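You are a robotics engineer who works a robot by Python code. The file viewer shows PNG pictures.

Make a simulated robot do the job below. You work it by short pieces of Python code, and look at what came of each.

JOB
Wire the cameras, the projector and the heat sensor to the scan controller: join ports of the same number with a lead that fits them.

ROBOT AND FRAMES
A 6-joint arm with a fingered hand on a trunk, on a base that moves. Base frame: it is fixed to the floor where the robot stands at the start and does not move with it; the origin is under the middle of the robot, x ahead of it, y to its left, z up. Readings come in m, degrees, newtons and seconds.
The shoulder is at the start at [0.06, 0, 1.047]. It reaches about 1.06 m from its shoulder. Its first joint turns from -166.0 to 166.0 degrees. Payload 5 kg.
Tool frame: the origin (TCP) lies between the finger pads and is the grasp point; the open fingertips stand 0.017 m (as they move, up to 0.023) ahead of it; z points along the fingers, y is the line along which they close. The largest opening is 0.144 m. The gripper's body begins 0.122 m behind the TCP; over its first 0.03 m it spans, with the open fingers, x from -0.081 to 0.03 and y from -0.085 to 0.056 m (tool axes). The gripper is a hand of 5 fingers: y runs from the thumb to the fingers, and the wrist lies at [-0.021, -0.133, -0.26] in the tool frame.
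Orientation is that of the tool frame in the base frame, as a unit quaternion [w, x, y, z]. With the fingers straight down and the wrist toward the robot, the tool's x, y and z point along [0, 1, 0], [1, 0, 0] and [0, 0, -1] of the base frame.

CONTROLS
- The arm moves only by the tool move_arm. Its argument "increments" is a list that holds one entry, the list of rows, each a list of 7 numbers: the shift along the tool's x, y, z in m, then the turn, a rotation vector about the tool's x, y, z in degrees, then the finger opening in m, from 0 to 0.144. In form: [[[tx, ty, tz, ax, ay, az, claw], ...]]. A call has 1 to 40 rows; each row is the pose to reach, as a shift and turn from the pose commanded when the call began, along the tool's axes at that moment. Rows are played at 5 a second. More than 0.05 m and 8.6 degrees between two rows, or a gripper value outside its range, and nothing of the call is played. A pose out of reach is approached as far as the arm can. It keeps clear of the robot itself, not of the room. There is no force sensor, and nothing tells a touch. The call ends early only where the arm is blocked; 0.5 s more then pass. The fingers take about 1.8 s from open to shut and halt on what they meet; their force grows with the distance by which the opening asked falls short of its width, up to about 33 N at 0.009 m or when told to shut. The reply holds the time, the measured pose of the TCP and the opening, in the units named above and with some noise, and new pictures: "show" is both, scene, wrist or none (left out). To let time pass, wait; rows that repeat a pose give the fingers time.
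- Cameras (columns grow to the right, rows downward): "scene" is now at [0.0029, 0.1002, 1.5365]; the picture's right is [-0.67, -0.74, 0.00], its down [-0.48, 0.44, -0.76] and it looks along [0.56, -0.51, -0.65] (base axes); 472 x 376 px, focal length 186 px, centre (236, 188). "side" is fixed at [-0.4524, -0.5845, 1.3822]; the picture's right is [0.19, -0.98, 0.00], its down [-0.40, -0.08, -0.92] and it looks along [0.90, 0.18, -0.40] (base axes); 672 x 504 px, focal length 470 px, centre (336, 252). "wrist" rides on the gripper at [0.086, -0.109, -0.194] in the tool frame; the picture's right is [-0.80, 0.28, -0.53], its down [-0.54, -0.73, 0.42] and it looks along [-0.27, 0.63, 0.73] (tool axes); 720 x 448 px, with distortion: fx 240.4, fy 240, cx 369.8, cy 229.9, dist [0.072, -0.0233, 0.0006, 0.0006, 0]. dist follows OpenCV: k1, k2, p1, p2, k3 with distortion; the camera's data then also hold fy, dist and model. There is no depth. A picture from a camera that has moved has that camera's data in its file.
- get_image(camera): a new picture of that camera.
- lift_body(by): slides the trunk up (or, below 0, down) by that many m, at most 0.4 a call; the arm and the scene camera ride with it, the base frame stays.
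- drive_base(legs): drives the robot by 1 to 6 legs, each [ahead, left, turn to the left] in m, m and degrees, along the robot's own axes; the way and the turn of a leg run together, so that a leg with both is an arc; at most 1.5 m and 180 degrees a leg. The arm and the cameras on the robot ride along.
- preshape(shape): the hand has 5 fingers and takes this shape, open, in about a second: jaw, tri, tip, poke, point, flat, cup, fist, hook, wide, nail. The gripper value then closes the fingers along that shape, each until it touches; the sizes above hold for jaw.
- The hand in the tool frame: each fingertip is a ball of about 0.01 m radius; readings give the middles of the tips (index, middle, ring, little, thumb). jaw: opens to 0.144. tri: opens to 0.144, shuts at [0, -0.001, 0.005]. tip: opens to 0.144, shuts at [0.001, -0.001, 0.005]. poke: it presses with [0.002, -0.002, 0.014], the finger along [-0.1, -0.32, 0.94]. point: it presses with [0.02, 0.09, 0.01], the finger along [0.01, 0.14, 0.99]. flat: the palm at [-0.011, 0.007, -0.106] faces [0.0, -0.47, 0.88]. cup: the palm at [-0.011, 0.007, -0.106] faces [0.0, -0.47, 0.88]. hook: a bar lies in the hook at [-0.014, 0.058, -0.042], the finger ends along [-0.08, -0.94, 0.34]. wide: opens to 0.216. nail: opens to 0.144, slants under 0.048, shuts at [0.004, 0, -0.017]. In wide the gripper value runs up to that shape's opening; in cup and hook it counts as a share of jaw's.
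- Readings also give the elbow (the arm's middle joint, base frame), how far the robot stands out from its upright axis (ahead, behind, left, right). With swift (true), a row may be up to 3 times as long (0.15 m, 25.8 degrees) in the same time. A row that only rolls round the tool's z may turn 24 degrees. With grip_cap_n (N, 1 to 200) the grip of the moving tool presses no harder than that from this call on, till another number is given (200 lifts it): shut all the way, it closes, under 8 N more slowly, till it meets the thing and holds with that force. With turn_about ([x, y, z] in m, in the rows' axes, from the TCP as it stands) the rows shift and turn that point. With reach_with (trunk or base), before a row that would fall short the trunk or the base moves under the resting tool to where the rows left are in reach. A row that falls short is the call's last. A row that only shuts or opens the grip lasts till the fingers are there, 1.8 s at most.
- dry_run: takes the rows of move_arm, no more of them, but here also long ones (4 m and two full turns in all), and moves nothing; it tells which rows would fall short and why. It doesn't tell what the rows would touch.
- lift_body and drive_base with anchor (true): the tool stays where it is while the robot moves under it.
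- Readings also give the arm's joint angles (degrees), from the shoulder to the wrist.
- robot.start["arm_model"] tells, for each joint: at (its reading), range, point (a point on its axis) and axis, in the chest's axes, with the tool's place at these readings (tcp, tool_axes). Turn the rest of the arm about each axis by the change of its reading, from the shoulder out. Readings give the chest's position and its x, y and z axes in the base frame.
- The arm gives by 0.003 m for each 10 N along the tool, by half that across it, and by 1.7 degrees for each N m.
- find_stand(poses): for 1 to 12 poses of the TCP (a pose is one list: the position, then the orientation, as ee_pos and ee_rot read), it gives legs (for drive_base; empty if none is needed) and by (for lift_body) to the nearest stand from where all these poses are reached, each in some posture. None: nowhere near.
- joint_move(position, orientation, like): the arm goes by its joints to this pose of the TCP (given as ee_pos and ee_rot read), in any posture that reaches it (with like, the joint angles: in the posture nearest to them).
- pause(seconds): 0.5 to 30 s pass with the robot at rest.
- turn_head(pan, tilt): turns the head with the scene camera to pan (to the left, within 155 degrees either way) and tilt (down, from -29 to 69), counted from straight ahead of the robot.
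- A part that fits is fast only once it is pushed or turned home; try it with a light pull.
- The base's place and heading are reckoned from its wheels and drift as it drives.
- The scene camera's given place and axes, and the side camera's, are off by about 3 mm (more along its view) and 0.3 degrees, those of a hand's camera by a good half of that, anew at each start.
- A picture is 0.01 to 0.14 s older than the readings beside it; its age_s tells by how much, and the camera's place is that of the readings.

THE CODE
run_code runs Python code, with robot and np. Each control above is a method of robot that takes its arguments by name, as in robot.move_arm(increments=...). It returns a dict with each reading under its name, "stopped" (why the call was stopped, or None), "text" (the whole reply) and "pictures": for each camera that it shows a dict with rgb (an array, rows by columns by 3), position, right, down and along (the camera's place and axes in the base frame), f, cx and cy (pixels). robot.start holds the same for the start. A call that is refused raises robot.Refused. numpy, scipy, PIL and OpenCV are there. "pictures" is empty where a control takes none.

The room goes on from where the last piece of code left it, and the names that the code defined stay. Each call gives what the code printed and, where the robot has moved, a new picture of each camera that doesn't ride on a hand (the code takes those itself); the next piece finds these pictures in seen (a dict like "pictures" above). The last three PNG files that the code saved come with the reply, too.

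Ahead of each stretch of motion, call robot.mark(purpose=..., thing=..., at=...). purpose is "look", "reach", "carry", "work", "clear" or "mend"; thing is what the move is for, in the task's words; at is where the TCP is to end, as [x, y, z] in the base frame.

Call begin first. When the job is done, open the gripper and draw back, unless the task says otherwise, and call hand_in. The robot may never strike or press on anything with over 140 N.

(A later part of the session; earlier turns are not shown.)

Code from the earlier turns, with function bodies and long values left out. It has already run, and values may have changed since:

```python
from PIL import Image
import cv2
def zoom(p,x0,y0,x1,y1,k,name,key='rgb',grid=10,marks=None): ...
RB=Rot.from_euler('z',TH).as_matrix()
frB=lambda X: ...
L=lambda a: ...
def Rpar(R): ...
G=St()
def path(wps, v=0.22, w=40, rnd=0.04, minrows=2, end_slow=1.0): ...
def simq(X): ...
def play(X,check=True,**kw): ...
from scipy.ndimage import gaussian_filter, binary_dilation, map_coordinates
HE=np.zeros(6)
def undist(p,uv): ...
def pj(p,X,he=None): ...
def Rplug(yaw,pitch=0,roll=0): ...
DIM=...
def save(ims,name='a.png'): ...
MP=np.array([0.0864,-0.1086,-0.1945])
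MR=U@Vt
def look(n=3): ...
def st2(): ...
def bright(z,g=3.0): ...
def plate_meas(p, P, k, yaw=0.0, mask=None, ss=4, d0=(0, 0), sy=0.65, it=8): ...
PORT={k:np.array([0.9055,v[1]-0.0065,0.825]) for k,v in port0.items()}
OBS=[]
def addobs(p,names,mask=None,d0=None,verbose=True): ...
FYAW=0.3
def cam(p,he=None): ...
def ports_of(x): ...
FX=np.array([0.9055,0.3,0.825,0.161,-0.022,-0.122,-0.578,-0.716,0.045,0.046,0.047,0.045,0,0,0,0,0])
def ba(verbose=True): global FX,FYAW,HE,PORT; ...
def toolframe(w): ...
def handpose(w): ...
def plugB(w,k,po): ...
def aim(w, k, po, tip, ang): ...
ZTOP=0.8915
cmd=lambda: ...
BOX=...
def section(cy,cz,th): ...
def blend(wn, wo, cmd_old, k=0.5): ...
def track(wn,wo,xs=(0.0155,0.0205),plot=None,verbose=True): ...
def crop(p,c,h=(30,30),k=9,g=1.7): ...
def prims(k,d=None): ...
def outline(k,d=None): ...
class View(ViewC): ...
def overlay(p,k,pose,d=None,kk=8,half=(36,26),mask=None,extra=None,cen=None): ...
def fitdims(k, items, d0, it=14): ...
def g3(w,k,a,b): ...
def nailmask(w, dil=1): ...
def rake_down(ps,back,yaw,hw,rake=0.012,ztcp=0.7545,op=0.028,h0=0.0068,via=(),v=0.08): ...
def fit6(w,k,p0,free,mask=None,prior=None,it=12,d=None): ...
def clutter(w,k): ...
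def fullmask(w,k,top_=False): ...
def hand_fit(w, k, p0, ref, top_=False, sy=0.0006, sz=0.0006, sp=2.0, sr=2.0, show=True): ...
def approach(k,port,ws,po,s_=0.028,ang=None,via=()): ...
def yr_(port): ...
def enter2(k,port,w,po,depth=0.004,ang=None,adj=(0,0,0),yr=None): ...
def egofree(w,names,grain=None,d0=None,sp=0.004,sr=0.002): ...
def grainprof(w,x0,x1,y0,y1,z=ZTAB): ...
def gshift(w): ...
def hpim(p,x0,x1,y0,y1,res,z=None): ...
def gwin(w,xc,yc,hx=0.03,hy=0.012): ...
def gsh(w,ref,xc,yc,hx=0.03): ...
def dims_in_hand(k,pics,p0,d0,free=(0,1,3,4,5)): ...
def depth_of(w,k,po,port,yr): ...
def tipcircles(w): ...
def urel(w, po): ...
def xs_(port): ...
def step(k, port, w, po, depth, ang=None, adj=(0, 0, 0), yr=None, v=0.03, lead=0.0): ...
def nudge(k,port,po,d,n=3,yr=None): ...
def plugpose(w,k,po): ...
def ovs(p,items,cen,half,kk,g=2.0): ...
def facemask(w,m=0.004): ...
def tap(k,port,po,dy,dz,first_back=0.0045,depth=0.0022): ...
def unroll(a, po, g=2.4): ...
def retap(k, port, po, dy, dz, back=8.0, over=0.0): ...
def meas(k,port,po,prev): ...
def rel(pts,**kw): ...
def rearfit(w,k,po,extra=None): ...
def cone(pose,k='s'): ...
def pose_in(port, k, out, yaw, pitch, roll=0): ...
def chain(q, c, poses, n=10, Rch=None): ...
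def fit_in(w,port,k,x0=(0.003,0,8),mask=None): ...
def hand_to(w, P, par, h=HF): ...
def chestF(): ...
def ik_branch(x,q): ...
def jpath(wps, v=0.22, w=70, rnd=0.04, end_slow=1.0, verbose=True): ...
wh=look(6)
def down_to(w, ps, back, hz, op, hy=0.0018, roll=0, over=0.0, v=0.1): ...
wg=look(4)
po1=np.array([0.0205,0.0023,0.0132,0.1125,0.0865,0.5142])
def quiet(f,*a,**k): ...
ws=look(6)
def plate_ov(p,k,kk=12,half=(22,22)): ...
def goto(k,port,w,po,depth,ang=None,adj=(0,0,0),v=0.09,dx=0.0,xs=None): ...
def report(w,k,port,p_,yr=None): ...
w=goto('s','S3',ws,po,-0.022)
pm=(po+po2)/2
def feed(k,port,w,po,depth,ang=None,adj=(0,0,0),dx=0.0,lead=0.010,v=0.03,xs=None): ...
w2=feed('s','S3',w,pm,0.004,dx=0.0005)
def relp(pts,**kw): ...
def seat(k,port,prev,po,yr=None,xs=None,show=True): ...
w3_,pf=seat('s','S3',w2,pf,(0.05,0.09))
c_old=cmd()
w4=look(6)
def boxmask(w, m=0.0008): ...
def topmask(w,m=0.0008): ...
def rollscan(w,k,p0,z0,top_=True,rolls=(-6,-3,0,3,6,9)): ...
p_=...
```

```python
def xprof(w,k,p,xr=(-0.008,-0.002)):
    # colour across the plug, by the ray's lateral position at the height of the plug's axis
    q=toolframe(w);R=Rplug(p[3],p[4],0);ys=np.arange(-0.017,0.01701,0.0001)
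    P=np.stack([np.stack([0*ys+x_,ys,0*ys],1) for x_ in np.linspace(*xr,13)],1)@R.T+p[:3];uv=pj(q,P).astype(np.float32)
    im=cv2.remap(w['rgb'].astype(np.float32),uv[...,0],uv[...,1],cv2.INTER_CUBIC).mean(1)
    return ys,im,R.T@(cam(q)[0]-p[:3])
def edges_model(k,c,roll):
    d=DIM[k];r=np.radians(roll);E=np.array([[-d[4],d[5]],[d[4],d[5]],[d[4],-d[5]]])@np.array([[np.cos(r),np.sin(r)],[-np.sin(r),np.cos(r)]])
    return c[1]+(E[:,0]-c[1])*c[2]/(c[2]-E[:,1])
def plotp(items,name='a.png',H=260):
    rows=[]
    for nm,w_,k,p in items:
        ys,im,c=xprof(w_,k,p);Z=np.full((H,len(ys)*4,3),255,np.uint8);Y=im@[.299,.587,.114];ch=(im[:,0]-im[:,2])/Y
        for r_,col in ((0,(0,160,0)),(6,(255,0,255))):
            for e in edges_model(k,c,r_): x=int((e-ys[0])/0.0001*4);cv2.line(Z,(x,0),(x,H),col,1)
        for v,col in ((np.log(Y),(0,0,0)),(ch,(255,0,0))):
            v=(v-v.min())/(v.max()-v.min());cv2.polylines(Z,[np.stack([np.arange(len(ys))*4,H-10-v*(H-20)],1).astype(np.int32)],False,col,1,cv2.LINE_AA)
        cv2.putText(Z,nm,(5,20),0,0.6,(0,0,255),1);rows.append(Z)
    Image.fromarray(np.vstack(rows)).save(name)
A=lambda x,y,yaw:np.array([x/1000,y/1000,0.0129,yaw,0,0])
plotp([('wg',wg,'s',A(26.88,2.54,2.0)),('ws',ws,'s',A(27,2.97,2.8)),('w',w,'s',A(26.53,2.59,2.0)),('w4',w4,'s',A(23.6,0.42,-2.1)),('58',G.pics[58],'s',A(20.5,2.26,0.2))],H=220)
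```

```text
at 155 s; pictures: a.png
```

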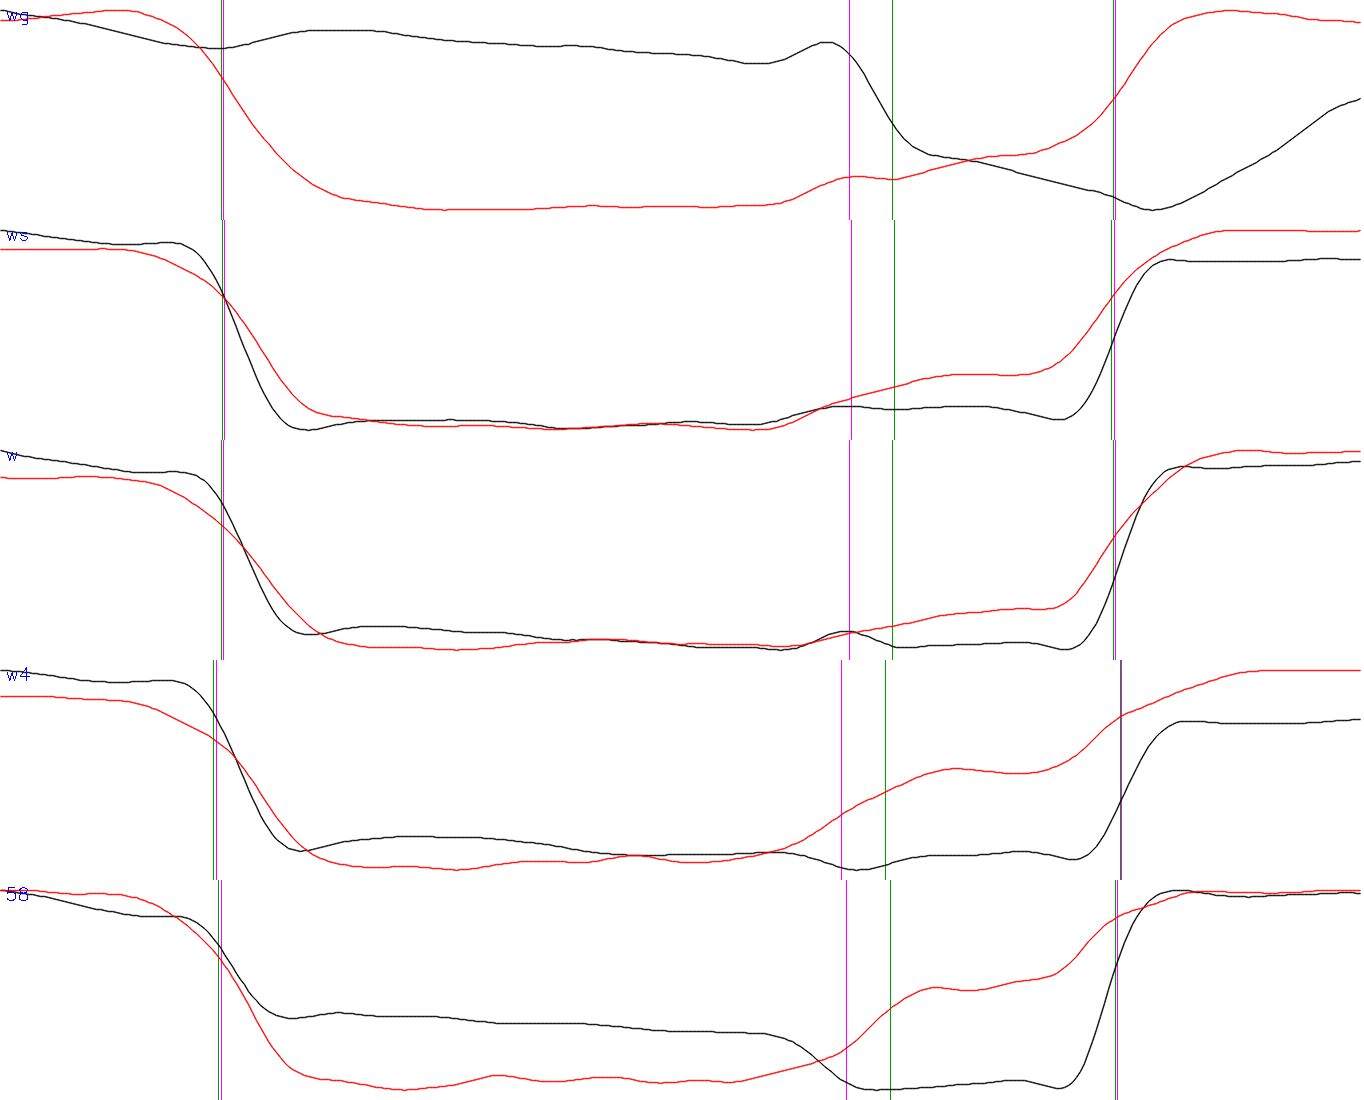

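```python
SEATED={'L4':'y','C4':'y','C3':'s'}
def plugmask(w,dil=2):
    m=np.zeros(w['rgb'].shape[:2],np.uint8);c,Rc=cam(w)
    for port,k in SEATED.items():
        R=Rplug(FYAW);o=outline(k)[0];cn=np.array([[x,0.004*np.cos(u),0.004*np.sin(u)] for x in (-0.03,-0.05) for u in np.arange(0,6.3,0.8)])
        for pts in (o,cn):
            P=pts@R.T+PORT[port];Y=(P-c)@Rc
            if Y[:,2].min()>0.03 and (np.linalg.norm(Y[:,:2],axis=1)/Y[:,2]).max()<2: cv2.fillConvexPoly(m,cv2.convexHull(pj(w,P).round().astype(np.int32)),1)
    return binary_dilation(m,iterations=dil)
r=plate_meas(ws,PORT['L4'],'y',FYAW,plugmask(ws));print(r)
save([plate_ov(ws,'L4',10,(45,40))],'a.png')
import collections
print(collections.Counter([(o[0].get('i','side')) for o in OBS]),collections.Counter([o[1] for o in OBS]))
```

```text
(array([ 93.459 , 304.5122]), array([-0.1307, -0.6387]), array([0.0626, 0.0538]), np.float64(9.85997188968341))
Counter({'side': 18, 0: 12, 25: 7, 39: 7, 15: 6, 88: 3}) Counter({'C2': 6, 'C1': 5, 'S3': 4, 'C3': 4, 'C5': 4, 'C6': 4, 'C7': 4, 'C8': 4, 'L1': 3, 'L4': 3, 'C4': 3, 'L2': 2, 'C9': 2, 'P7': 1, 'P5': 1, 'R6': 1, 'R9': 1, 'R8': 1})
at 155 s; pictures: a.png
```

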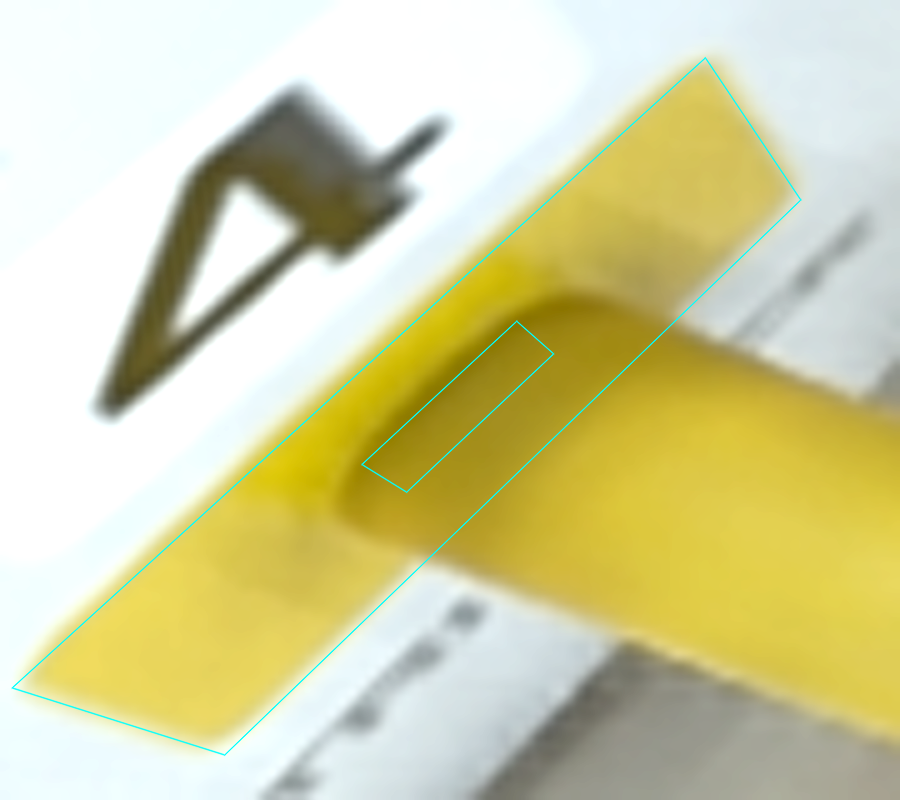

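```python
def handmask(w):
    m=nailmask(w,3).astype(np.uint8);cv2.fillPoly(m,[np.array([[362,255],[385,220],[400,195],[428,170],[445,157],[480,160],[720,270],[720,448],[600,448],[495,312],[420,378],[370,362],[337,345],[348,300],[365,283],[390,285]])],1);return m>0
def ba_cov(w,port,tipl):
    global FX,HE,PORT,FYAW
    ims=[]
    for o in OBS:
        if not any(o[0] is a for a in ims): ims.append(o[0])
    sp=[np.array([0.001]*3+[0.0012]*3) if 'dist' in p else np.array([0.005]*3+[0.009]*3) for p in ims]
    def f(x):
        P=ports_of(x[:17]);he=x[17:23]
        for i,p in enumerate(ims): p['corr']=x[23+6*i:29+6*i]
        r=[(pj(p,P[k],he)-uv)/sg for p,k,uv,sg in OBS]
        return np.concatenate(r+[x[12:17]/0.0003,he/np.array([0.0016]*3+[0.003]*3)]+[x[23+6*i:29+6*i]/sp[i] for i in range(len(ims))])
    x=np.concatenate([FX,HE]+[p['corr'] for p in ims]);c0,R0_=cam(toolframe(w));tc=R0_.T@(tipl-c0)
    def g(x):
        f(x);c,Rc=cam(w,x[17:23]);return (c+Rc@tc-ports_of(x[:17])[port])@Rplug(x[1])
    st=np.full(len(x),1e-5);st[1]=1e-3;f0=f(x);g0=g(x)
    J=np.stack([(f(x+np.eye(len(x))[j]*st[j])-f0)/st[j] for j in range(len(x))],1);Gj=np.stack([(g(x+np.eye(len(x))[j]*st[j])-g0)/st[j] for j in range(len(x))],1);f(x)
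    C=Gj@np.linalg.inv(J.T@J)@Gj.T;print('tip-port',(g0*1000).round(2),'sig',(np.sqrt(np.diag(C))*1000).round(2),'corr yz',round(C[1,2]/np.sqrt(C[1,1]*C[2,2]),2))
tipl=np.array([0.0355,0.003,0.0129]);ba_cov(ws,'S3',tipl);old=ws['corr'].copy();oldc=cam(ws)[0]-PORT['S3']
for p_,ks in ((ws,['L4']),(G.pics[76],['S3','C1','C2','C5']),(G.pics[84],['S3','C1','C2','C5']),(wh,['L2','L1','L4']),(wg,['L2','L1','L4'])):
    print(p_['i']);addobs(p_,ks,mask=plugmask(p_)|handmask(p_))
ba();ba_cov(ws,'S3',tipl);ba_cov(G.pics[39],'C3',np.array([0.0293,0.0023,0.0132]));print((cam(ws)[0]-PORT['S3']-oldc)*1000)
```

```text
tip-port [-105.96    1.67    0.77] sig [0.2  0.38 0.69] corr yz 0.83
88
L4 [ 93.46 304.51] [-0.13 -0.64] [0.06 0.05] 9.9
76
C1 [213.77 256.01] [-0.13  0.18] [0.07 0.06] 4.4
C2 [257.44 222.86] [-0.02  0.12] [0.09 0.09] 6.7
C5 [335.28 162.57] [-0.15  0.22] [0.2 0.2] 7.5
84
S3 [ 57.13 364.77] [-0.67  0.74] [0.04 0.02] 2.4
C1 [221.99 247.54] [-0.28  0.31] [0.07 0.06] 4.7
C2 [264.69 217.44] [0.04 0.03] [0.09 0.09] 6.0
C5 [341.49 162.5 ] [-0.06  0.21] [0.18 0.17] 7.7
85
L2 [325.77  95.43] [-0.27  0.02] [0.02 0.03] 6.1
L1 [355.68 120.21] [-0.2   0.03] [0.03 0.03] 6.5
L4 [383.05 142.61] [-0.1 -0. ] [0.03 0.03] 4.9
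87
L2 [360.19  59.27] [-0.19 -0.03] [0.02 0.03] 6.7
L1 [390.26  89.34] [-0.21 -0.01] [0.02 0.03] 7.0
L4 [418.3  116.81] [-0.02  0.03] [0.04 0.04] 5.9
face [ 0.9064  0.3581  0.8212  0.1604 -0.0245 -0.1255 -0.58   -0.7185] pitch [45.06 45.95 47.68 44.91] dx [ 0.09 -0.02  0.07  0.07 -0.22]
sig [0.0009 0.1169 0.0015 0.0009 0.0007 0.0008 0.0015 0.0018] [0.13 0.12 0.36 0.22]
HE [ 1.1  -0.37  0.49] [-0.19  -0.13  -0.027] [0.96 0.83 1.19]
side [ 1.15  0.52 -0.54] [-0.1    0.053 -0.012] | 0 [ 0.27 -0.17  1.32] [ 0.042  0.012 -0.021] | 15 [ 0.27  0.05 -0.74] [-0.012 -0.028 -0.023] | 25 [-0.34 -1.06  0.27] [-0.072 -0.008  0.038] | 39 [-0.01  0.15 -0.23] [-0.085  0.008  0.038] | 88 [ 0.04  0.72 -0.13] [ 0.007 -0.017 -0.034] | 76 [ 0.35  0.21 -0.65] [0.011 0.019 0.005] | 84 [-0.49  0.45  0.83] [ 0.045  0.001 -0.038] | 85 [ 0.37 -0.19  0.21] [0.002 0.003 0.022] | 87 [-0.06 -0.37 -0.5 ] [ 0.019 -0.01   0.01 ] | 
rms 0.69 [(25, 'C3', array([ 0.01, -0.22])), (39, 'C6', array([ 0.29, -0.16]))]
tip-port [-106.16    2.73    1.  ] sig [0.15 0.28 0.51] corr yz 0.86
tip-port [-112.12    3.2     3.71] sig [0.12 0.27 0.52] corr yz 0.88
[-0.4181  0.259   0.1741]
at 155 s; pictures: none, as the robot has not moved
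```

```python
HE0=np.array([0.0009,0.0001,-0.0001,-0.0041,-0.0016,-0.0013])
def toolframe(w):
    q=dict(w);q['corr']=HE0-HE;F=np.diag([1,-1,-1.]);q['position']=frB(F@MP);Rc=RB@F@MR;q['right'],q['down'],q['along']=Rc.T;return q
BOX=[(a-0.0011,b-0.0011,c) for a,b,c in BOX]
def retrack(wn,ref,port,n=3):
    wn['corr']=ref['corr'].copy()
    for i in range(n): x=track(wn,ref,xs=xs_(port),verbose=(i==n-1))
w39=G.pics[39]
for i in (59,61,62,63):
    retrack(G.pics[i],w39,'C3');t,a=plugB(G.pics[i],'s',np.array([0.0214,0.0021,0.0132,-0.9,0,0]));print(i,((t-PORT['C3'])*1000).round(2),a.round(1))
for p_,pp in ((w,pm),(w2,pm),(w4,A(23.6,0.42,-2.1))):
    retrack(p_,ws,'S3');t,a=plugB(p_,'s',pp);print(p_['i'],((t-PORT['S3'])*1000).round(2),a.round(1))
```

```text
track n 27 dy,dz mm [ 0.   -0.08] roll -0.023 last [0.01 0.01 0.02] tip sig mm [0.24 0.16] rms deg 0.051 angles [19. 65.]
59 [-3.13  0.39  1.26] [-1.2 -0.  -0.7]
track n 25 dy,dz mm [ 0.   -0.07] roll -0.018 last [0.01 0.03 0.09] tip sig mm [0.23 0.16] rms deg 0.038 angles [19. 65.]
61 [-2.8   0.51  0.85] [-1.1  0.2 -0.9]
track n 27 dy,dz mm [-0.01 -0.09] roll -0.023 last [ 0.01  0.   -0.01] tip sig mm [0.23 0.15] rms deg 0.054 angles [19. 65.]
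62 [-3.44 -0.25  0.58] [-1.1 -1.7 -2.1]
track n 27 dy,dz mm [ 0.   -0.09] roll -0.025 last [ 0.  0. -0.] tip sig mm [0.24 0.17] rms deg 0.06 angles [19. 65.]
63 [ 0.93 -0.08  0.  ] [-1.4 -1.6 -2.2]
track n 20 dy,dz mm [-0.01  0.03] roll 0.008 last [-0.01 -0.   -0.11] tip sig mm [0.24 0.19] rms deg 0.05 angles [20. 67.]
89 [-21.52  -0.17   0.56] [0.8 0.1 0.1]
track n 17 dy,dz mm [ 0.01 -0.04] roll -0.012 last [0.01 0.   0.  ] tip sig mm [0.26 0.22] rms deg 0.036 angles [20. 67.]
90 [ 1.88 -1.47 -0.56] [0.2 0.1 0.2]
track n 20 dy,dz mm [-0.    0.01] roll 0.002 last [ 0.    0.01 -0.01] tip sig mm [0.25 0.21] rms deg 0.082 angles [20. 67.]
92 [-24.87  -7.72   0.22] [-9.7  0.5  0.2]
at 155 s; pictures: none, as the robot has not moved
```

```python
po=hand_fit(w4,'s',A(23.6,0.42,-2.1),(0.0129,0,0),top_=True,sz=0.0003,sp=0.8,sr=0.6);print('urel',urel(w4,po)[0]);Image.fromarray(G.ov).save('b.png')
robot.mark(purpose='carry',thing='grey lead, plug for sensor port 3',at=L(frB(G.cp+[0.024,0.004,0])))
w5=feed('s','S3',w4,po,-0.002,ang=[FYAW-1.5,0,-1.0],adj=(0,-0.0006,0),lead=0.008,v=0.04)
pf=rearfit(w5,'s',po);print((pf-po)[[0,1,3]]*[1000,1000,1]);report(w5,'s','S3',po,(0.05,0.09));report(w5,'s','S3',pf,(0.05,0.09))
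save([overlay(toolframe(w5),'s',po,kk=12,half=(30,25),cen=(372,277),extra=cone(po))],'a.png')
```

```text
in hand [23.38  0.24 12.85] [-2.19 -0.01  0.06] pinch [ 0.98 12.85] tip [32.18 -0.1  12.84] sg [0.3 0.3 0.3] (5.39, 5.26)
urel 0.010570800103467615
move [22.7  2.2  0.1] [ 8.61 -0.49 -1.29]
t 157.1 tcp [ 0.872  -0.0239  0.8089] [ 0.71 -0.13 -0.96] dev mm [ 1.4  0.9 -0.6] [-0.03  0.14  0.3 ] open 0.0108 tips [  3.1  15.1 -15.7   4.6 -16.9 -18.5]
cmd-vs-read mm [-0.68 -0.35 -0.46] [-0.07 -0.03  0.34]
track n 20 dy,dz mm [-0.65 -0.59] roll -0.017 last [ 0.04  0.   -0.04] tip sig mm [0.26 0.22] rms deg 0.06 angles [20. 67.]
    [ 0.7  -0.21 -0.45] 522.9    [ 0.69 -0.24 -0.46] 521.4    [ 0.71 -0.21 -0.23] 522.5
[ 0.6914 -0.2396 -0.4595]
>> tip-port mm [-2.18 -0.71 -0.15] ang [-1.29 -0.02 -0.98] edge depth (0.41, 2.59)
>> tip-port mm [-1.49 -1.01 -0.14] ang [-1.75 -0.01 -0.98] edge depth (1.1, 2.59)
at 157 s; pictures: scene, side, b.png, a.png
```

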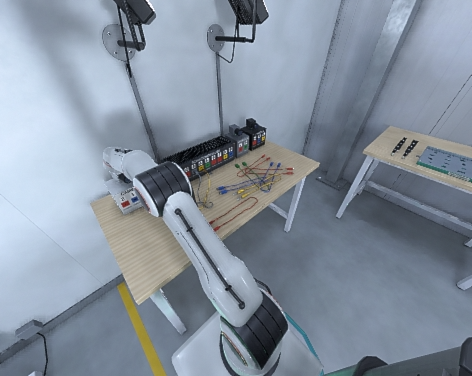

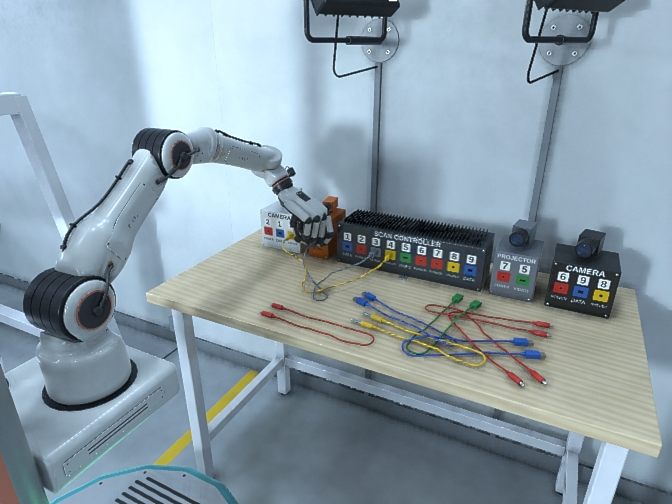

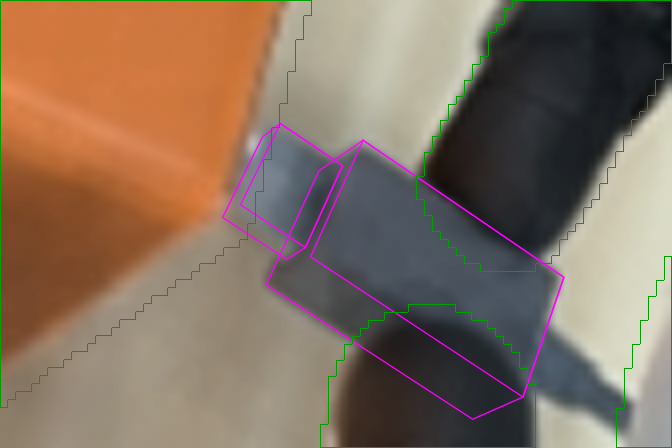

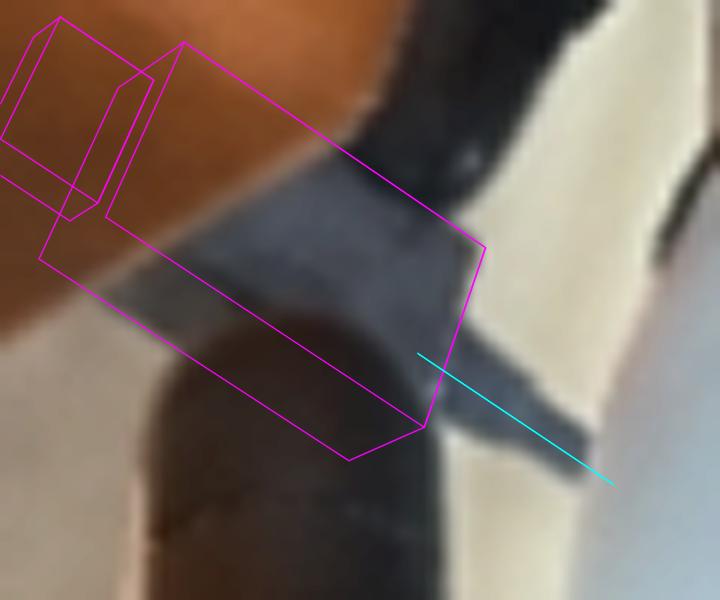

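```python
robot.mark(purpose='work',thing='grey lead into sensor port 3',at=L(frB(G.cp+[0.011,0,0])))
relp([(1.0,0.2,0.1),(2.2,0.3,0.2),(3.4,0.3,0.2),(4.6,0.3,0.2)])
w6,pf=seat('s','S3',w5,pf,(-0.05,-0.03))
for p_ in (w2,w3_,w5,w6): print(depth_of(p_,'s',pf,'S3',(-0.045,-0.0))[1],depth_of(p_,'s',pf,'S3',(0.05,0.09))[1])
```

```text
t 158.3 tcp [ 0.875  -0.0251  0.8085] [ 0.5  -0.06 -1.06] dev mm [-0.3 -0.7 -1.2] [-0.23  0.21  0.21] open 0.0107 tips [  3.1  15.1 -15.7   1.5 -17.5 -18.3]
plug change [-1.26  0.83  2.65] hand [-31.41  -1.82 -13.15]
>> tip-port mm [ 0.19 -0.35 -0.32] ang [ 0.69  0.01 -1.1 ] edge depth (2.75, 2.55)
0.5 1.52
0.89 0.66
3.65 2.59
1.48 1.48
at 158 s; pictures: scene, side, a.png
```

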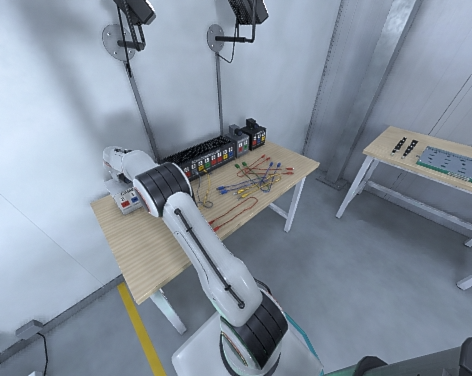

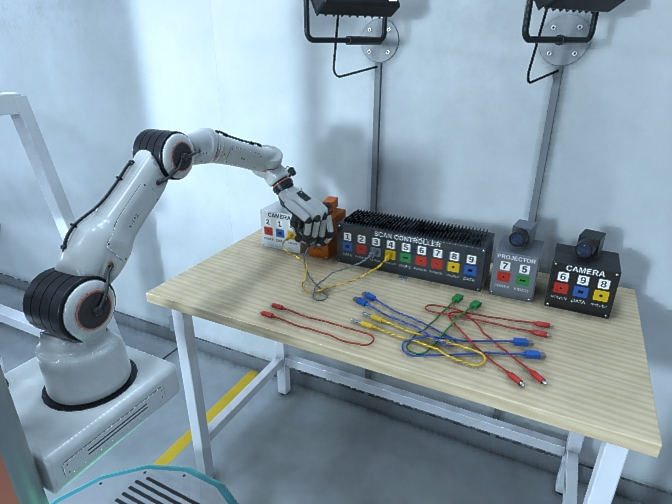

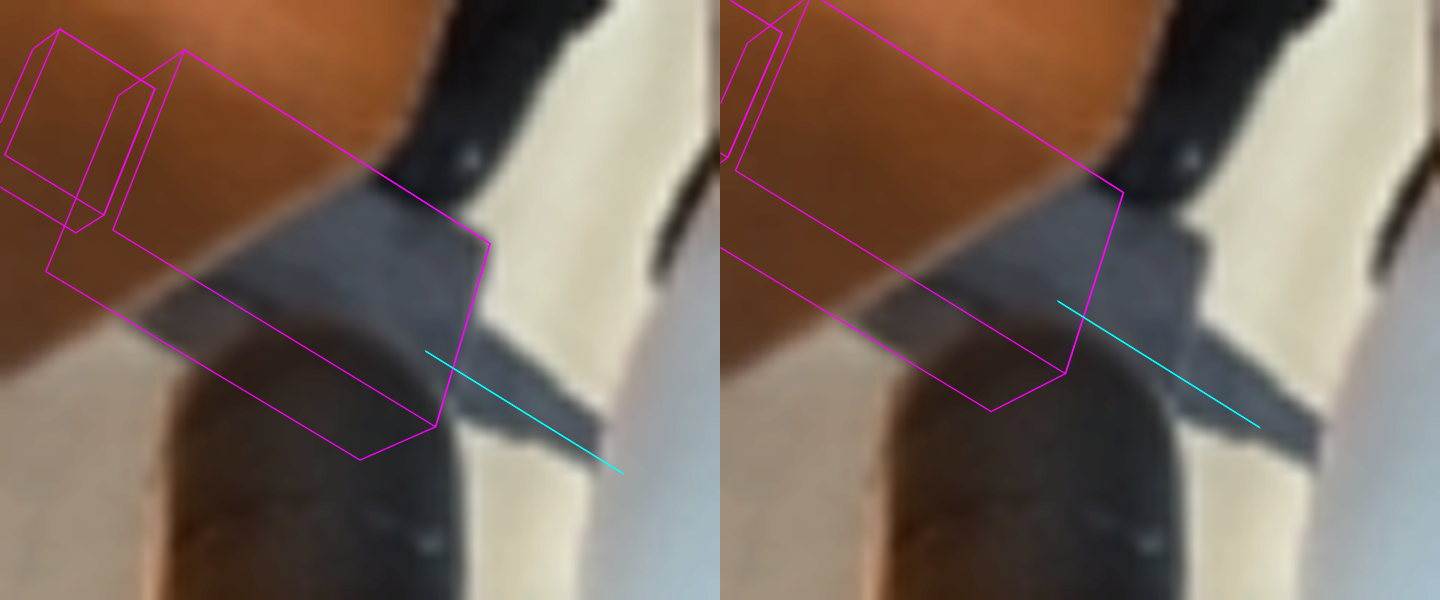

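```python
def rect(w,z,x0,x1,y0,y1,res=0.00025):
    xs=np.arange(x0,x1,res);ys=np.arange(y0,y1,res);XX,YY=np.meshgrid(xs,ys,indexing='ij');P=np.stack([XX,YY,np.full(XX.shape,z)],-1)
    uv=pj(w,P).astype(np.float32);im=cv2.remap(w['rgb'].astype(np.float32),uv[...,0],uv[...,1],cv2.INTER_CUBIC,borderMode=cv2.BORDER_REPLICATE);return xs,im
def xedge(w,y0,y1,z=None,x0=0.897,x1=0.915):
    # x of a device's top front edge as seen with the present camera pose; only rows with the bright bench behind it
    xs,im=rect(w,ZTOP if z is None else z,x0,x1,y0,y1,0.0001);im=im[:,::5];Y=im@[.299,.587,.114];ok=Y[:25].min(0)>0.7*np.percentile(Y[:25].min(0),90)
    P=im[:,ok].mean(1);g=np.linalg.norm(gaussian_filter(P,(3,0),order=(1,0),mode='nearest'),axis=1);i=np.argmax(g);w_=np.maximum(g-0.5*g[i],0)*(np.abs(xs-xs[i])<0.0015)
    return float((xs*w_).sum()/w_.sum())+np.tan(np.radians(FYAW))*(y0+y1)/2,ok.mean(),g[i]
for p_ in (w,w2,w3_,w4,w5,w6):
    if p_ is w3_: retrack(p_,ws,'S3')
    r=[xedge(p_,*yr) for yr in ((-0.05,-0.03),(-0.03,0.0),(0.048,0.065),(0.075,0.10))]
    print(p_['i'],'hand x',round(handpose(p_)[0][0]*1000,2),[(round((handpose(p_)[0][0]-a[0])*1000,2),round(a[1],1),round(a[2],1)) for a in r])
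save([bright(np.clip(rect(p_,ZTOP,0.88,0.94,-0.07,0.11)[1],0,255).astype(np.uint8)[::-1,::-1],1.2).transpose(1,0,2) for p_ in (w2,w5,w6)],'a.png')
```

```text
89 hand x 849.45 [(np.float64(-58.51), np.float64(1.0), np.float32(4.5)), (np.float64(-58.47), np.float64(1.0), np.float32(5.3)), (np.float64(-58.35), np.float64(1.0), np.float32(11.3)), (np.float64(-58.35), np.float64(1.0), np.float32(8.2))]
90 hand x 872.84 [(np.float64(-35.73), np.float64(0.5), np.float32(9.0)), (np.float64(-27.31), np.float64(0.2), np.float32(10.7)), (np.float64(-35.12), np.float64(1.0), np.float32(2.8)), (np.float64(-35.19), np.float64(1.0), np.float32(4.7))]
track n 16 dy,dz mm [-0.01  0.06] roll 0.016 last [ 0.   -0.01  0.03] tip sig mm [0.3  0.24] rms deg 0.065 angles [20. 67.]
91 hand x 875.94 [(np.float64(-32.53), np.float64(0.5), np.float32(7.9)), (np.float64(-32.04), np.float64(0.4), np.float32(5.2)), (np.float64(-32.06), np.float64(1.0), np.float32(2.6)), (np.float64(-32.08), np.float64(1.0), np.float32(4.3))]
92 hand x 849.6 [(np.float64(-57.92), np.float64(1.0), np.float32(7.1)), (np.float64(-57.87), np.float64(1.0), np.float32(6.3)), (np.float64(-57.72), np.float64(1.0), np.float32(5.8)), (np.float64(-57.8), np.float64(1.0), np.float32(3.0))]
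93 hand x 872.13 [(np.float64(-35.52), np.float64(0.8), np.float32(8.6)), (np.float64(-34.83), np.float64(0.6), np.float32(4.8)), (np.float64(-34.83), np.float64(1.0), np.float32(6.3)), (np.float64(-35.1), np.float64(1.0), np.float32(5.1))]
94 hand x 875.09 [(np.float64(-33.41), np.float64(0.5), np.float32(5.7)), (np.float64(-25.35), np.float64(0.2), np.float32(7.2)), (np.float64(-32.99), np.float64(1.0), np.float32(6.9)), (np.float64(-33.27), np.float64(1.0), np.float32(5.6))]
at 158 s; pictures: a.png
```

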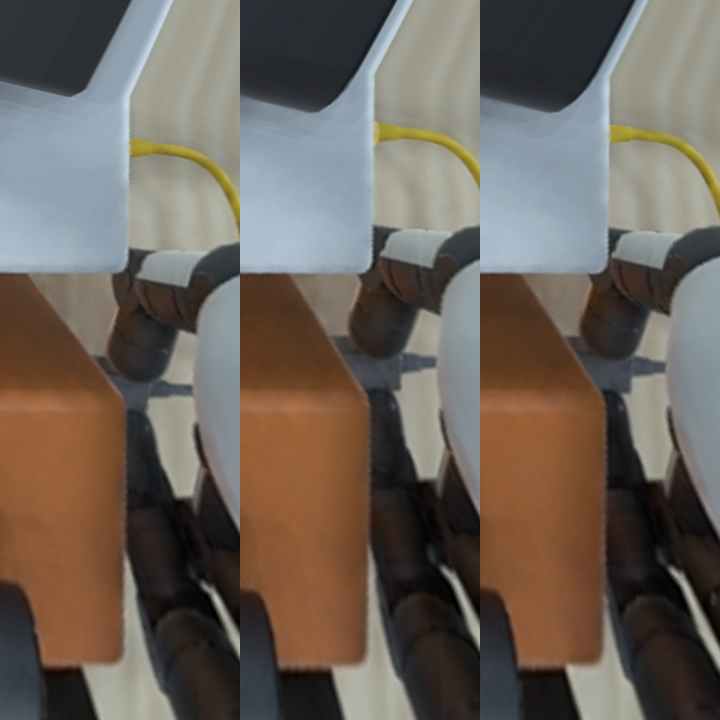

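```python
print('z0 by pickup picture',(0.7669-handpose(wg)[0][2])*1000,'port z',PORT['S3'][2])
EO={'S':0.00135,'L':0.00135}
def handx(w,yrs,eo=0.00135): return float(np.mean([handpose(w)[0][0]-xedge(w,*yr)[0] for yr in yrs]))+eo
def near(k,port,prev,po,yrs,eo=0.00135,show=True):
    wn=look(4);wn['corr']=prev['corr'].copy();track(wn,ws,xs=xs_(port),verbose=False);track(wn,ws,xs=xs_(port),verbose=False)
    hx=handx(wn,yrs,eo);c,Rc=cam(wn);o=handpose(wn)[0];wn['corr'][:3]+=Rc.T@np.array([FX[0]+hx-o[0],0,0])
    pf=quiet(rearfit,wn,k,po);t,a=plugB(wn,k,pf);t0,a0=plugB(wn,k,po)
    print('dev',((G.mp-G.cp)*1000).round(1),'thumb',G.tips[1,0],'idx',G.tips[0,0],'open',G.open,'hand-cmd',((handpose(wn)[0]-G.cp)*1000).round(2))
    print('plug change',((pf-po)[[0,1,3]]*[1000,1000,1]).round(2),'>> tip',((t-PORT[port])*1000).round(2),a.round(1),'if unmoved',((t0-PORT[port])*1000).round(2))
    fl=np.r_[PORT[port],FYAW,0,0]
    if show: save([overlay(toolframe(wn),k,pf,kk=10,half=(30,25),cen=(372,277),extra=cone(pf,k)),overlay(wn,k,fl,kk=10,half=(30,25),cen=(372,277),extra=cone(fl,k))],'a.png')
    return wn,pf
pr=po.copy();pr[0]+=0.0003;pr[1]-=0.0001;pr[3]-=0.2
YS=((0.048,0.065),(0.075,0.10))
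relp([(-2.5,0,0.5),(-4.8,0,1.3),(-4.4,0,1.5)])
w7,pf=near('s','S3',w6,pr,YS)
```

```text
z0 by pickup picture 12.725254679580411 port z 0.8212451899092471
dev [ 2.5  0.6 -1.1] thumb 0.0037 idx 0.0031 open 0.0107 hand-cmd [ 2.64 -0.97 -1.08]
plug change [0.15 0.16 0.38] >> tip [-0.38 -0.14  1.78] [-1.1  0.1 -1.1] if unmoved [-0.54 -0.36  1.78]
at 159 s; pictures: scene, side, a.png
```

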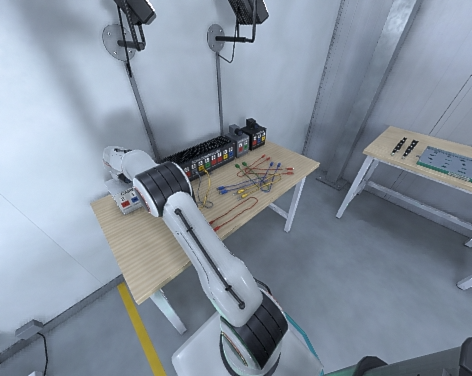

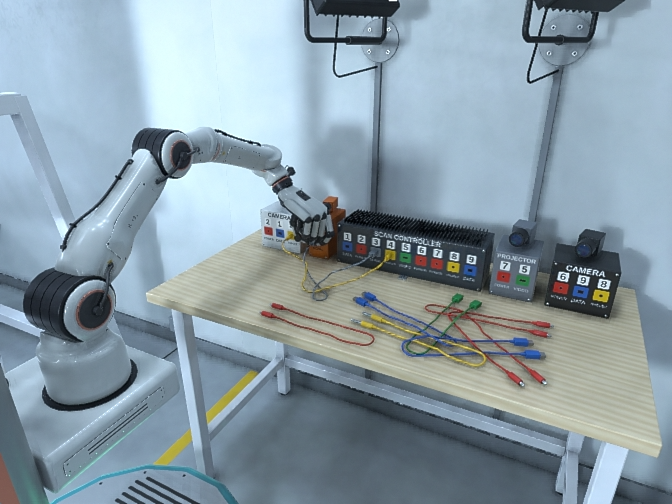

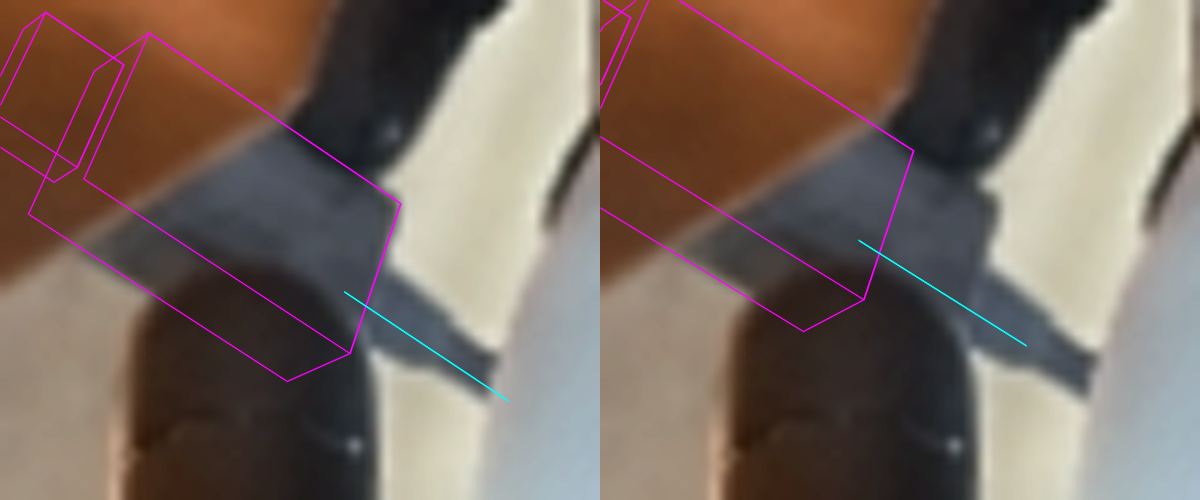

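```python
relp([(0.7,-0.2,-0.4),(1.4,-0.3,-0.7),(2.1,-0.3,-1.0),(2.6,-0.3,-1.2)])
w8,pf=near('s','S3',w7,pr,YS)
```

```text
dev [ 1.1  0.7 -1.7] thumb 0.0037 idx 0.0031 open 0.0107 hand-cmd [ 0.42 -1.37 -1.8 ]
plug change [-0.44 -0.02  0.07] >> tip [-0.6  -1.1  -0.14] [-1.5  0.2 -1.2] if unmoved [-0.16 -1.08 -0.13]
at 160 s; pictures: scene, side, a.png
```

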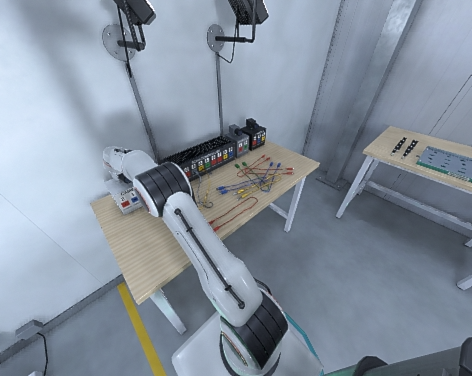

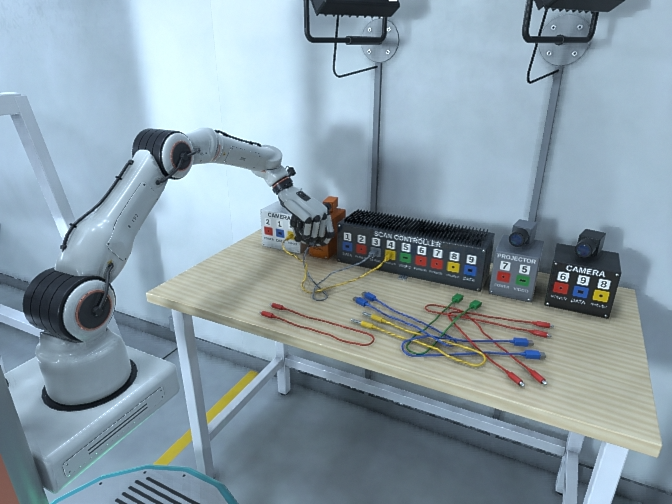

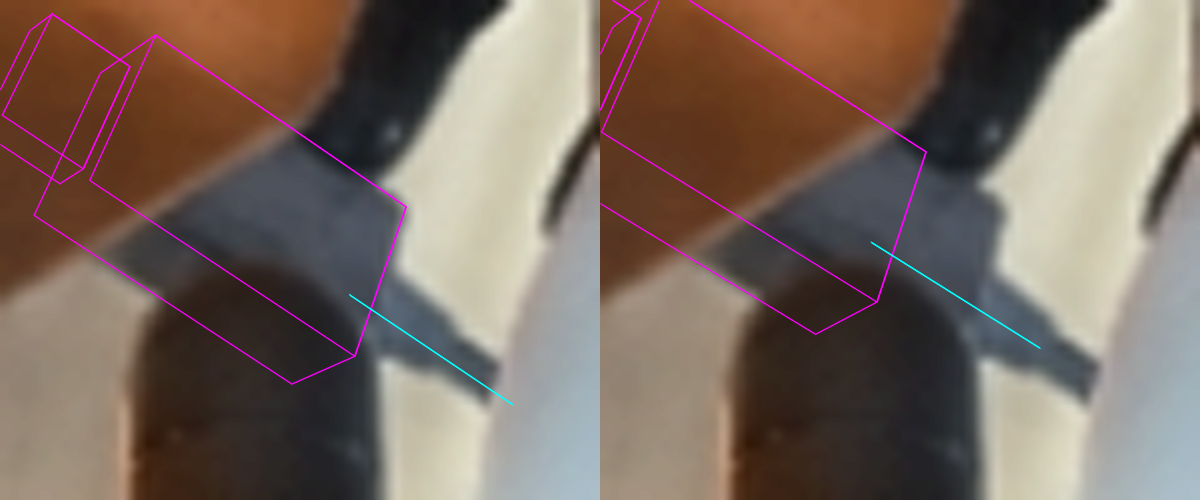

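```python
relp([(0.3,0.5,-0.3),(0.5,0.9,-0.6),(0.6,1.0,-0.9),(0.7,1.0,-1.1)])
w9,pf=near('s','S3',w8,pr,YS)
```

```text
dev [-0.6  1.5 -1. ] thumb 0.0037 idx 0.0031 open 0.0107 hand-cmd [ 0.02 -1.35 -1.02]
plug change [-0.51 -0.73 -1.39] >> tip [-0.4  -1.12 -0.35] [-3.1  0.3 -1.1] if unmoved [ 0.11 -0.17 -0.37]
at 161 s; pictures: scene, side, a.png
```

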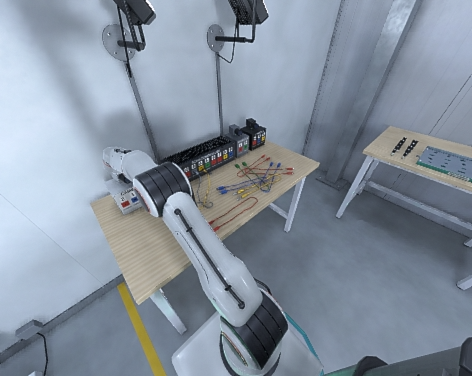

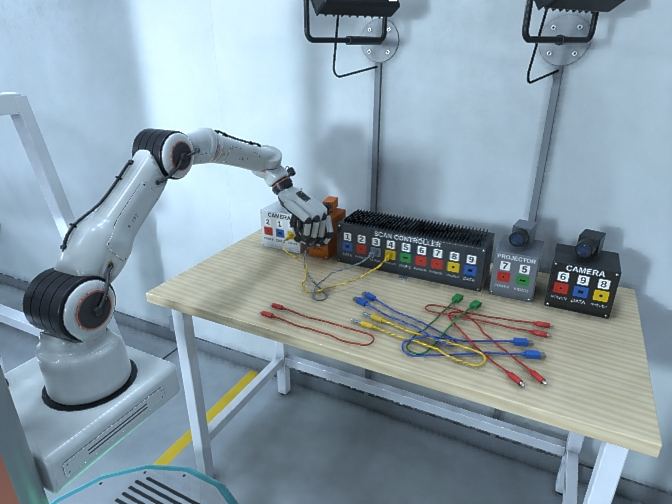

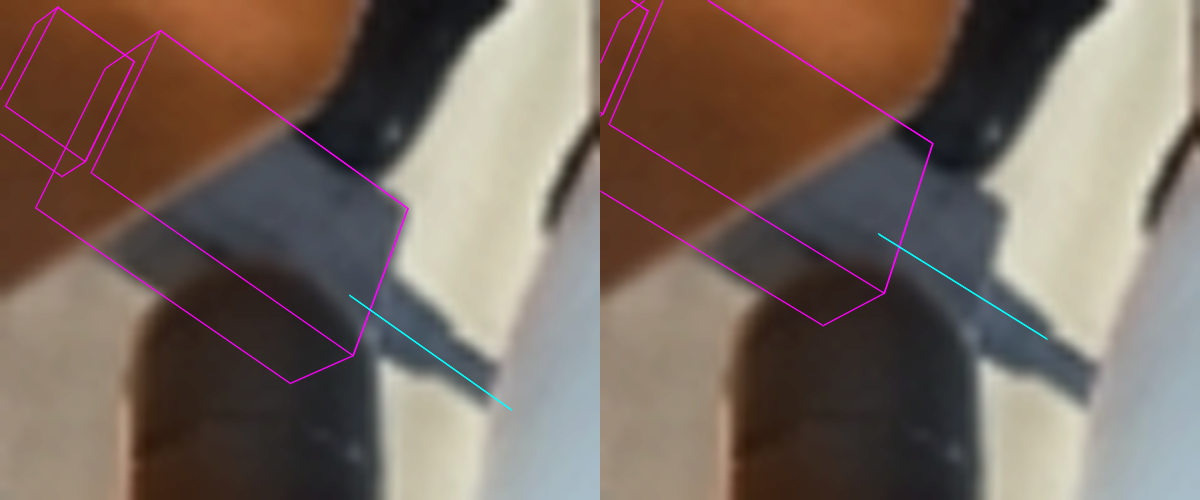

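```python
def tipto(w,k,po,port,d,ang):
    return aim(w,k,po,PORT[port]+Rplug(FYAW)@(np.array(d,float)/1000),[FYAW+ang[0],ang[1],ang[2]])
# offsets are taken from the free state (picture w7), so that the stored load does not count
def aim_from(wref,cref,k,po,port,d,ang):
    sv=(G.cp,G.cpar);G.cp,G.cpar=cref[:3],cref[3:6]
    try: return tipto(wref,k,po,port,d,ang)
    finally: G.cp,G.cpar=sv
OFF=np.array([0.0015,-0.001,-0.0008])   # true hand minus command when moving forward freely
def tipcmd(k,po,port,d,ang,off=None):
    Rn=Rplug(FYAW+ang[0],ang[1],ang[2])@Rplug(*po[3:]).T;tl=po[:3]+DIM[k][0]*Rplug(*po[3:])[:,0]
    on=PORT[port]+Rplug(FYAW)@(np.array(d,float)/1000)-Rn@tl
    return np.r_[on-(OFF if off is None else off),Rpar(Rn@np.diag([1,-1,-1.]))+AOFF]
o,R=handpose(w5);AOFF=np.array([0.74,-0.27,-1.26])-Rpar(R@np.diag([1,-1,-1.]));print(AOFF,G.log[-5][2],(o-G.log[-5][1])*1000)
a=(-5,10,-1)
wps=[[*tipcmd('s',pr,'S3',(-7,-1.3,1.0),(-3,5,-1)),0],[*tipcmd('s',pr,'S3',(-6,-1.5,1.7),a),0],[*tipcmd('s',pr,'S3',(-2.2,-1.5,1.7),a),0]]
X=path(wps,v=0.02,w=12,rnd=0.002);print(((X[:,:3]-G.cp)*1000).round(1),simq(X))
robot.mark(purpose='mend',thing='grey lead, sensor port 3',at=L(frB(X[-1,:3])))
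c_old=cmd();play(X);w10=look(5);st2();blend(w10,w9,c_old,k=0.3);track(w10,ws,xs=xs_('S3'));track(w10,ws,xs=xs_('S3'))
pf=hand_fit(w10,'s',pr,(0.0129,0,0),top_=True,sz=0.0003,sp=0.8,sr=0.6);t,an=plugB(w10,'s',pf);print((t-PORT['S3'])*1000,an,handx(w10,YS),(handpose(w10)[0]-FX[0]*np.eye(3)[0])[0])
save([overlay(w10,'s',plugpose(w10,'s',pf),kk=12,half=(40,30))],'a.png')
```

```text
[-0.1613 -0.2225 -0.2152] [ 0.7346 -0.2705 -1.2651] [ 1.457  -1.1129 -1.2225]
[[-0.7 -0.1 -0.1]
 [-2.6 -0.4 -0.5]
 [-5.7 -0.8 -1.1]
 [-6.6 -0.8 -1.9]
 [-5.7 -0.5 -2.7]
 [-3.7 -0.3 -3.4]
 [-1.7 -0.3 -3.4]
 [-1.1 -0.2 -3.4]] {'err': np.float64(0.0), 'smin': np.float64(0.076), 'dq': array([0., 2., 0., 4., 0., 3., 4.]), 'q': array([ -3.,  40.,   0.,  75., -66.,  79.,  95.]), 'lo': array([ -3.,  40.,   0.,  64., -66.,  79.,  77.]), 'hi': array([ -3.,  46.,   0.,  76., -66.,  90.,  95.])}
t 163.1 tcp [ 0.8753 -0.0235  0.8048] [-2.68  9.62 -1.7 ] dev mm [ 2.2  0.5 -0.7] [-0.05 -0.12 -0.03] open 0.0107 tips [  3.1  15.1 -15.7   3.7 -17.3 -18.1]
cmd-vs-read mm [-4.47 -1.5   0.61] [ 0.14 -0.59  0.01]
track n 23 dy,dz mm [ 0.73 -0.44] roll 0.034 last [-0.07 -0.02  0.2 ] tip sig mm [0.25 0.21] rms deg 0.062 angles [20. 67.]
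track n 23 dy,dz mm [-0.    0.03] roll 0.008 last [-0.07 -0.03  0.17] tip sig mm [0.24 0.19] rms deg 0.062 angles [20. 67.]
in hand [22.57 -0.22 12.87] [-1.96  0.1   0.  ] pinch [ 0.41 12.84] tip [31.38 -0.53 12.89] sg [0.6 0.4 0.3] (6.62, 6.24)
[-2.9136 -1.9006  1.1081] [-4.2491 10.0188 -1.4115] -0.029419089207435706 -0.03146082499121983
at 163 s; pictures: scene, side, a.png
```

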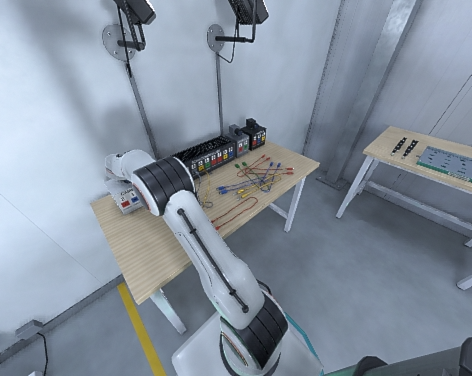

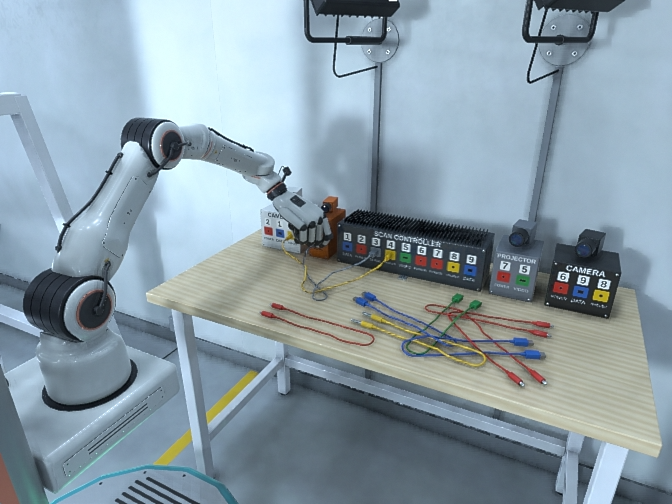

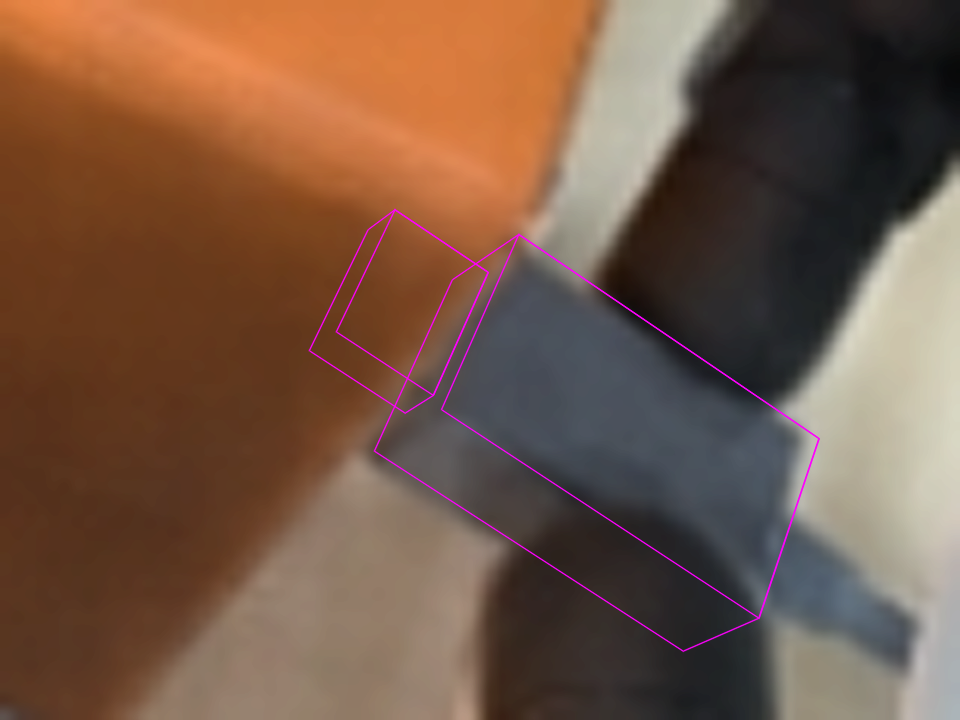

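```python
w10,pf=near('s','S3',w10,pr,YS,show=False)
robot.mark(purpose='work',thing='grey lead into sensor port 3',at=L(frB(G.cp+[0.008,0.002,0.002])))
relp([(1.0,0,0),(2.0,0.5,-0.5),(2.6,1.5,-1.3),(3.0,2.5,-2.1),(3.4,3.3,-2.7),(3.8,3.8,-3.0)])
w11,pf=near('s','S3',w10,pr,YS)
```

```text
dev [ 2.2  0.5 -0.7] thumb 0.0037 idx 0.0031 open 0.0107 hand-cmd [ 3.9  -1.16 -1.19]
plug change [ -0.46  -6.95 -11.14] >> tip [ -0.83 -10.25   1.4 ] [-16.   10.    0.7] if unmoved [ 0.24 -1.64  1.26]
dev [ 0.2 -2.  -0.8] thumb 0.0037 idx 0.0031 open 0.0108 hand-cmd [ 1.12 -2.91 -1.05]
plug change [ -2.63 -12.48 -21.25] >> tip [ -2.86 -15.1   -1.62] [-26.3   9.9   2.6] if unmoved [ 1.17  0.38 -1.49]
at 165 s; pictures: scene, side, a.png
```

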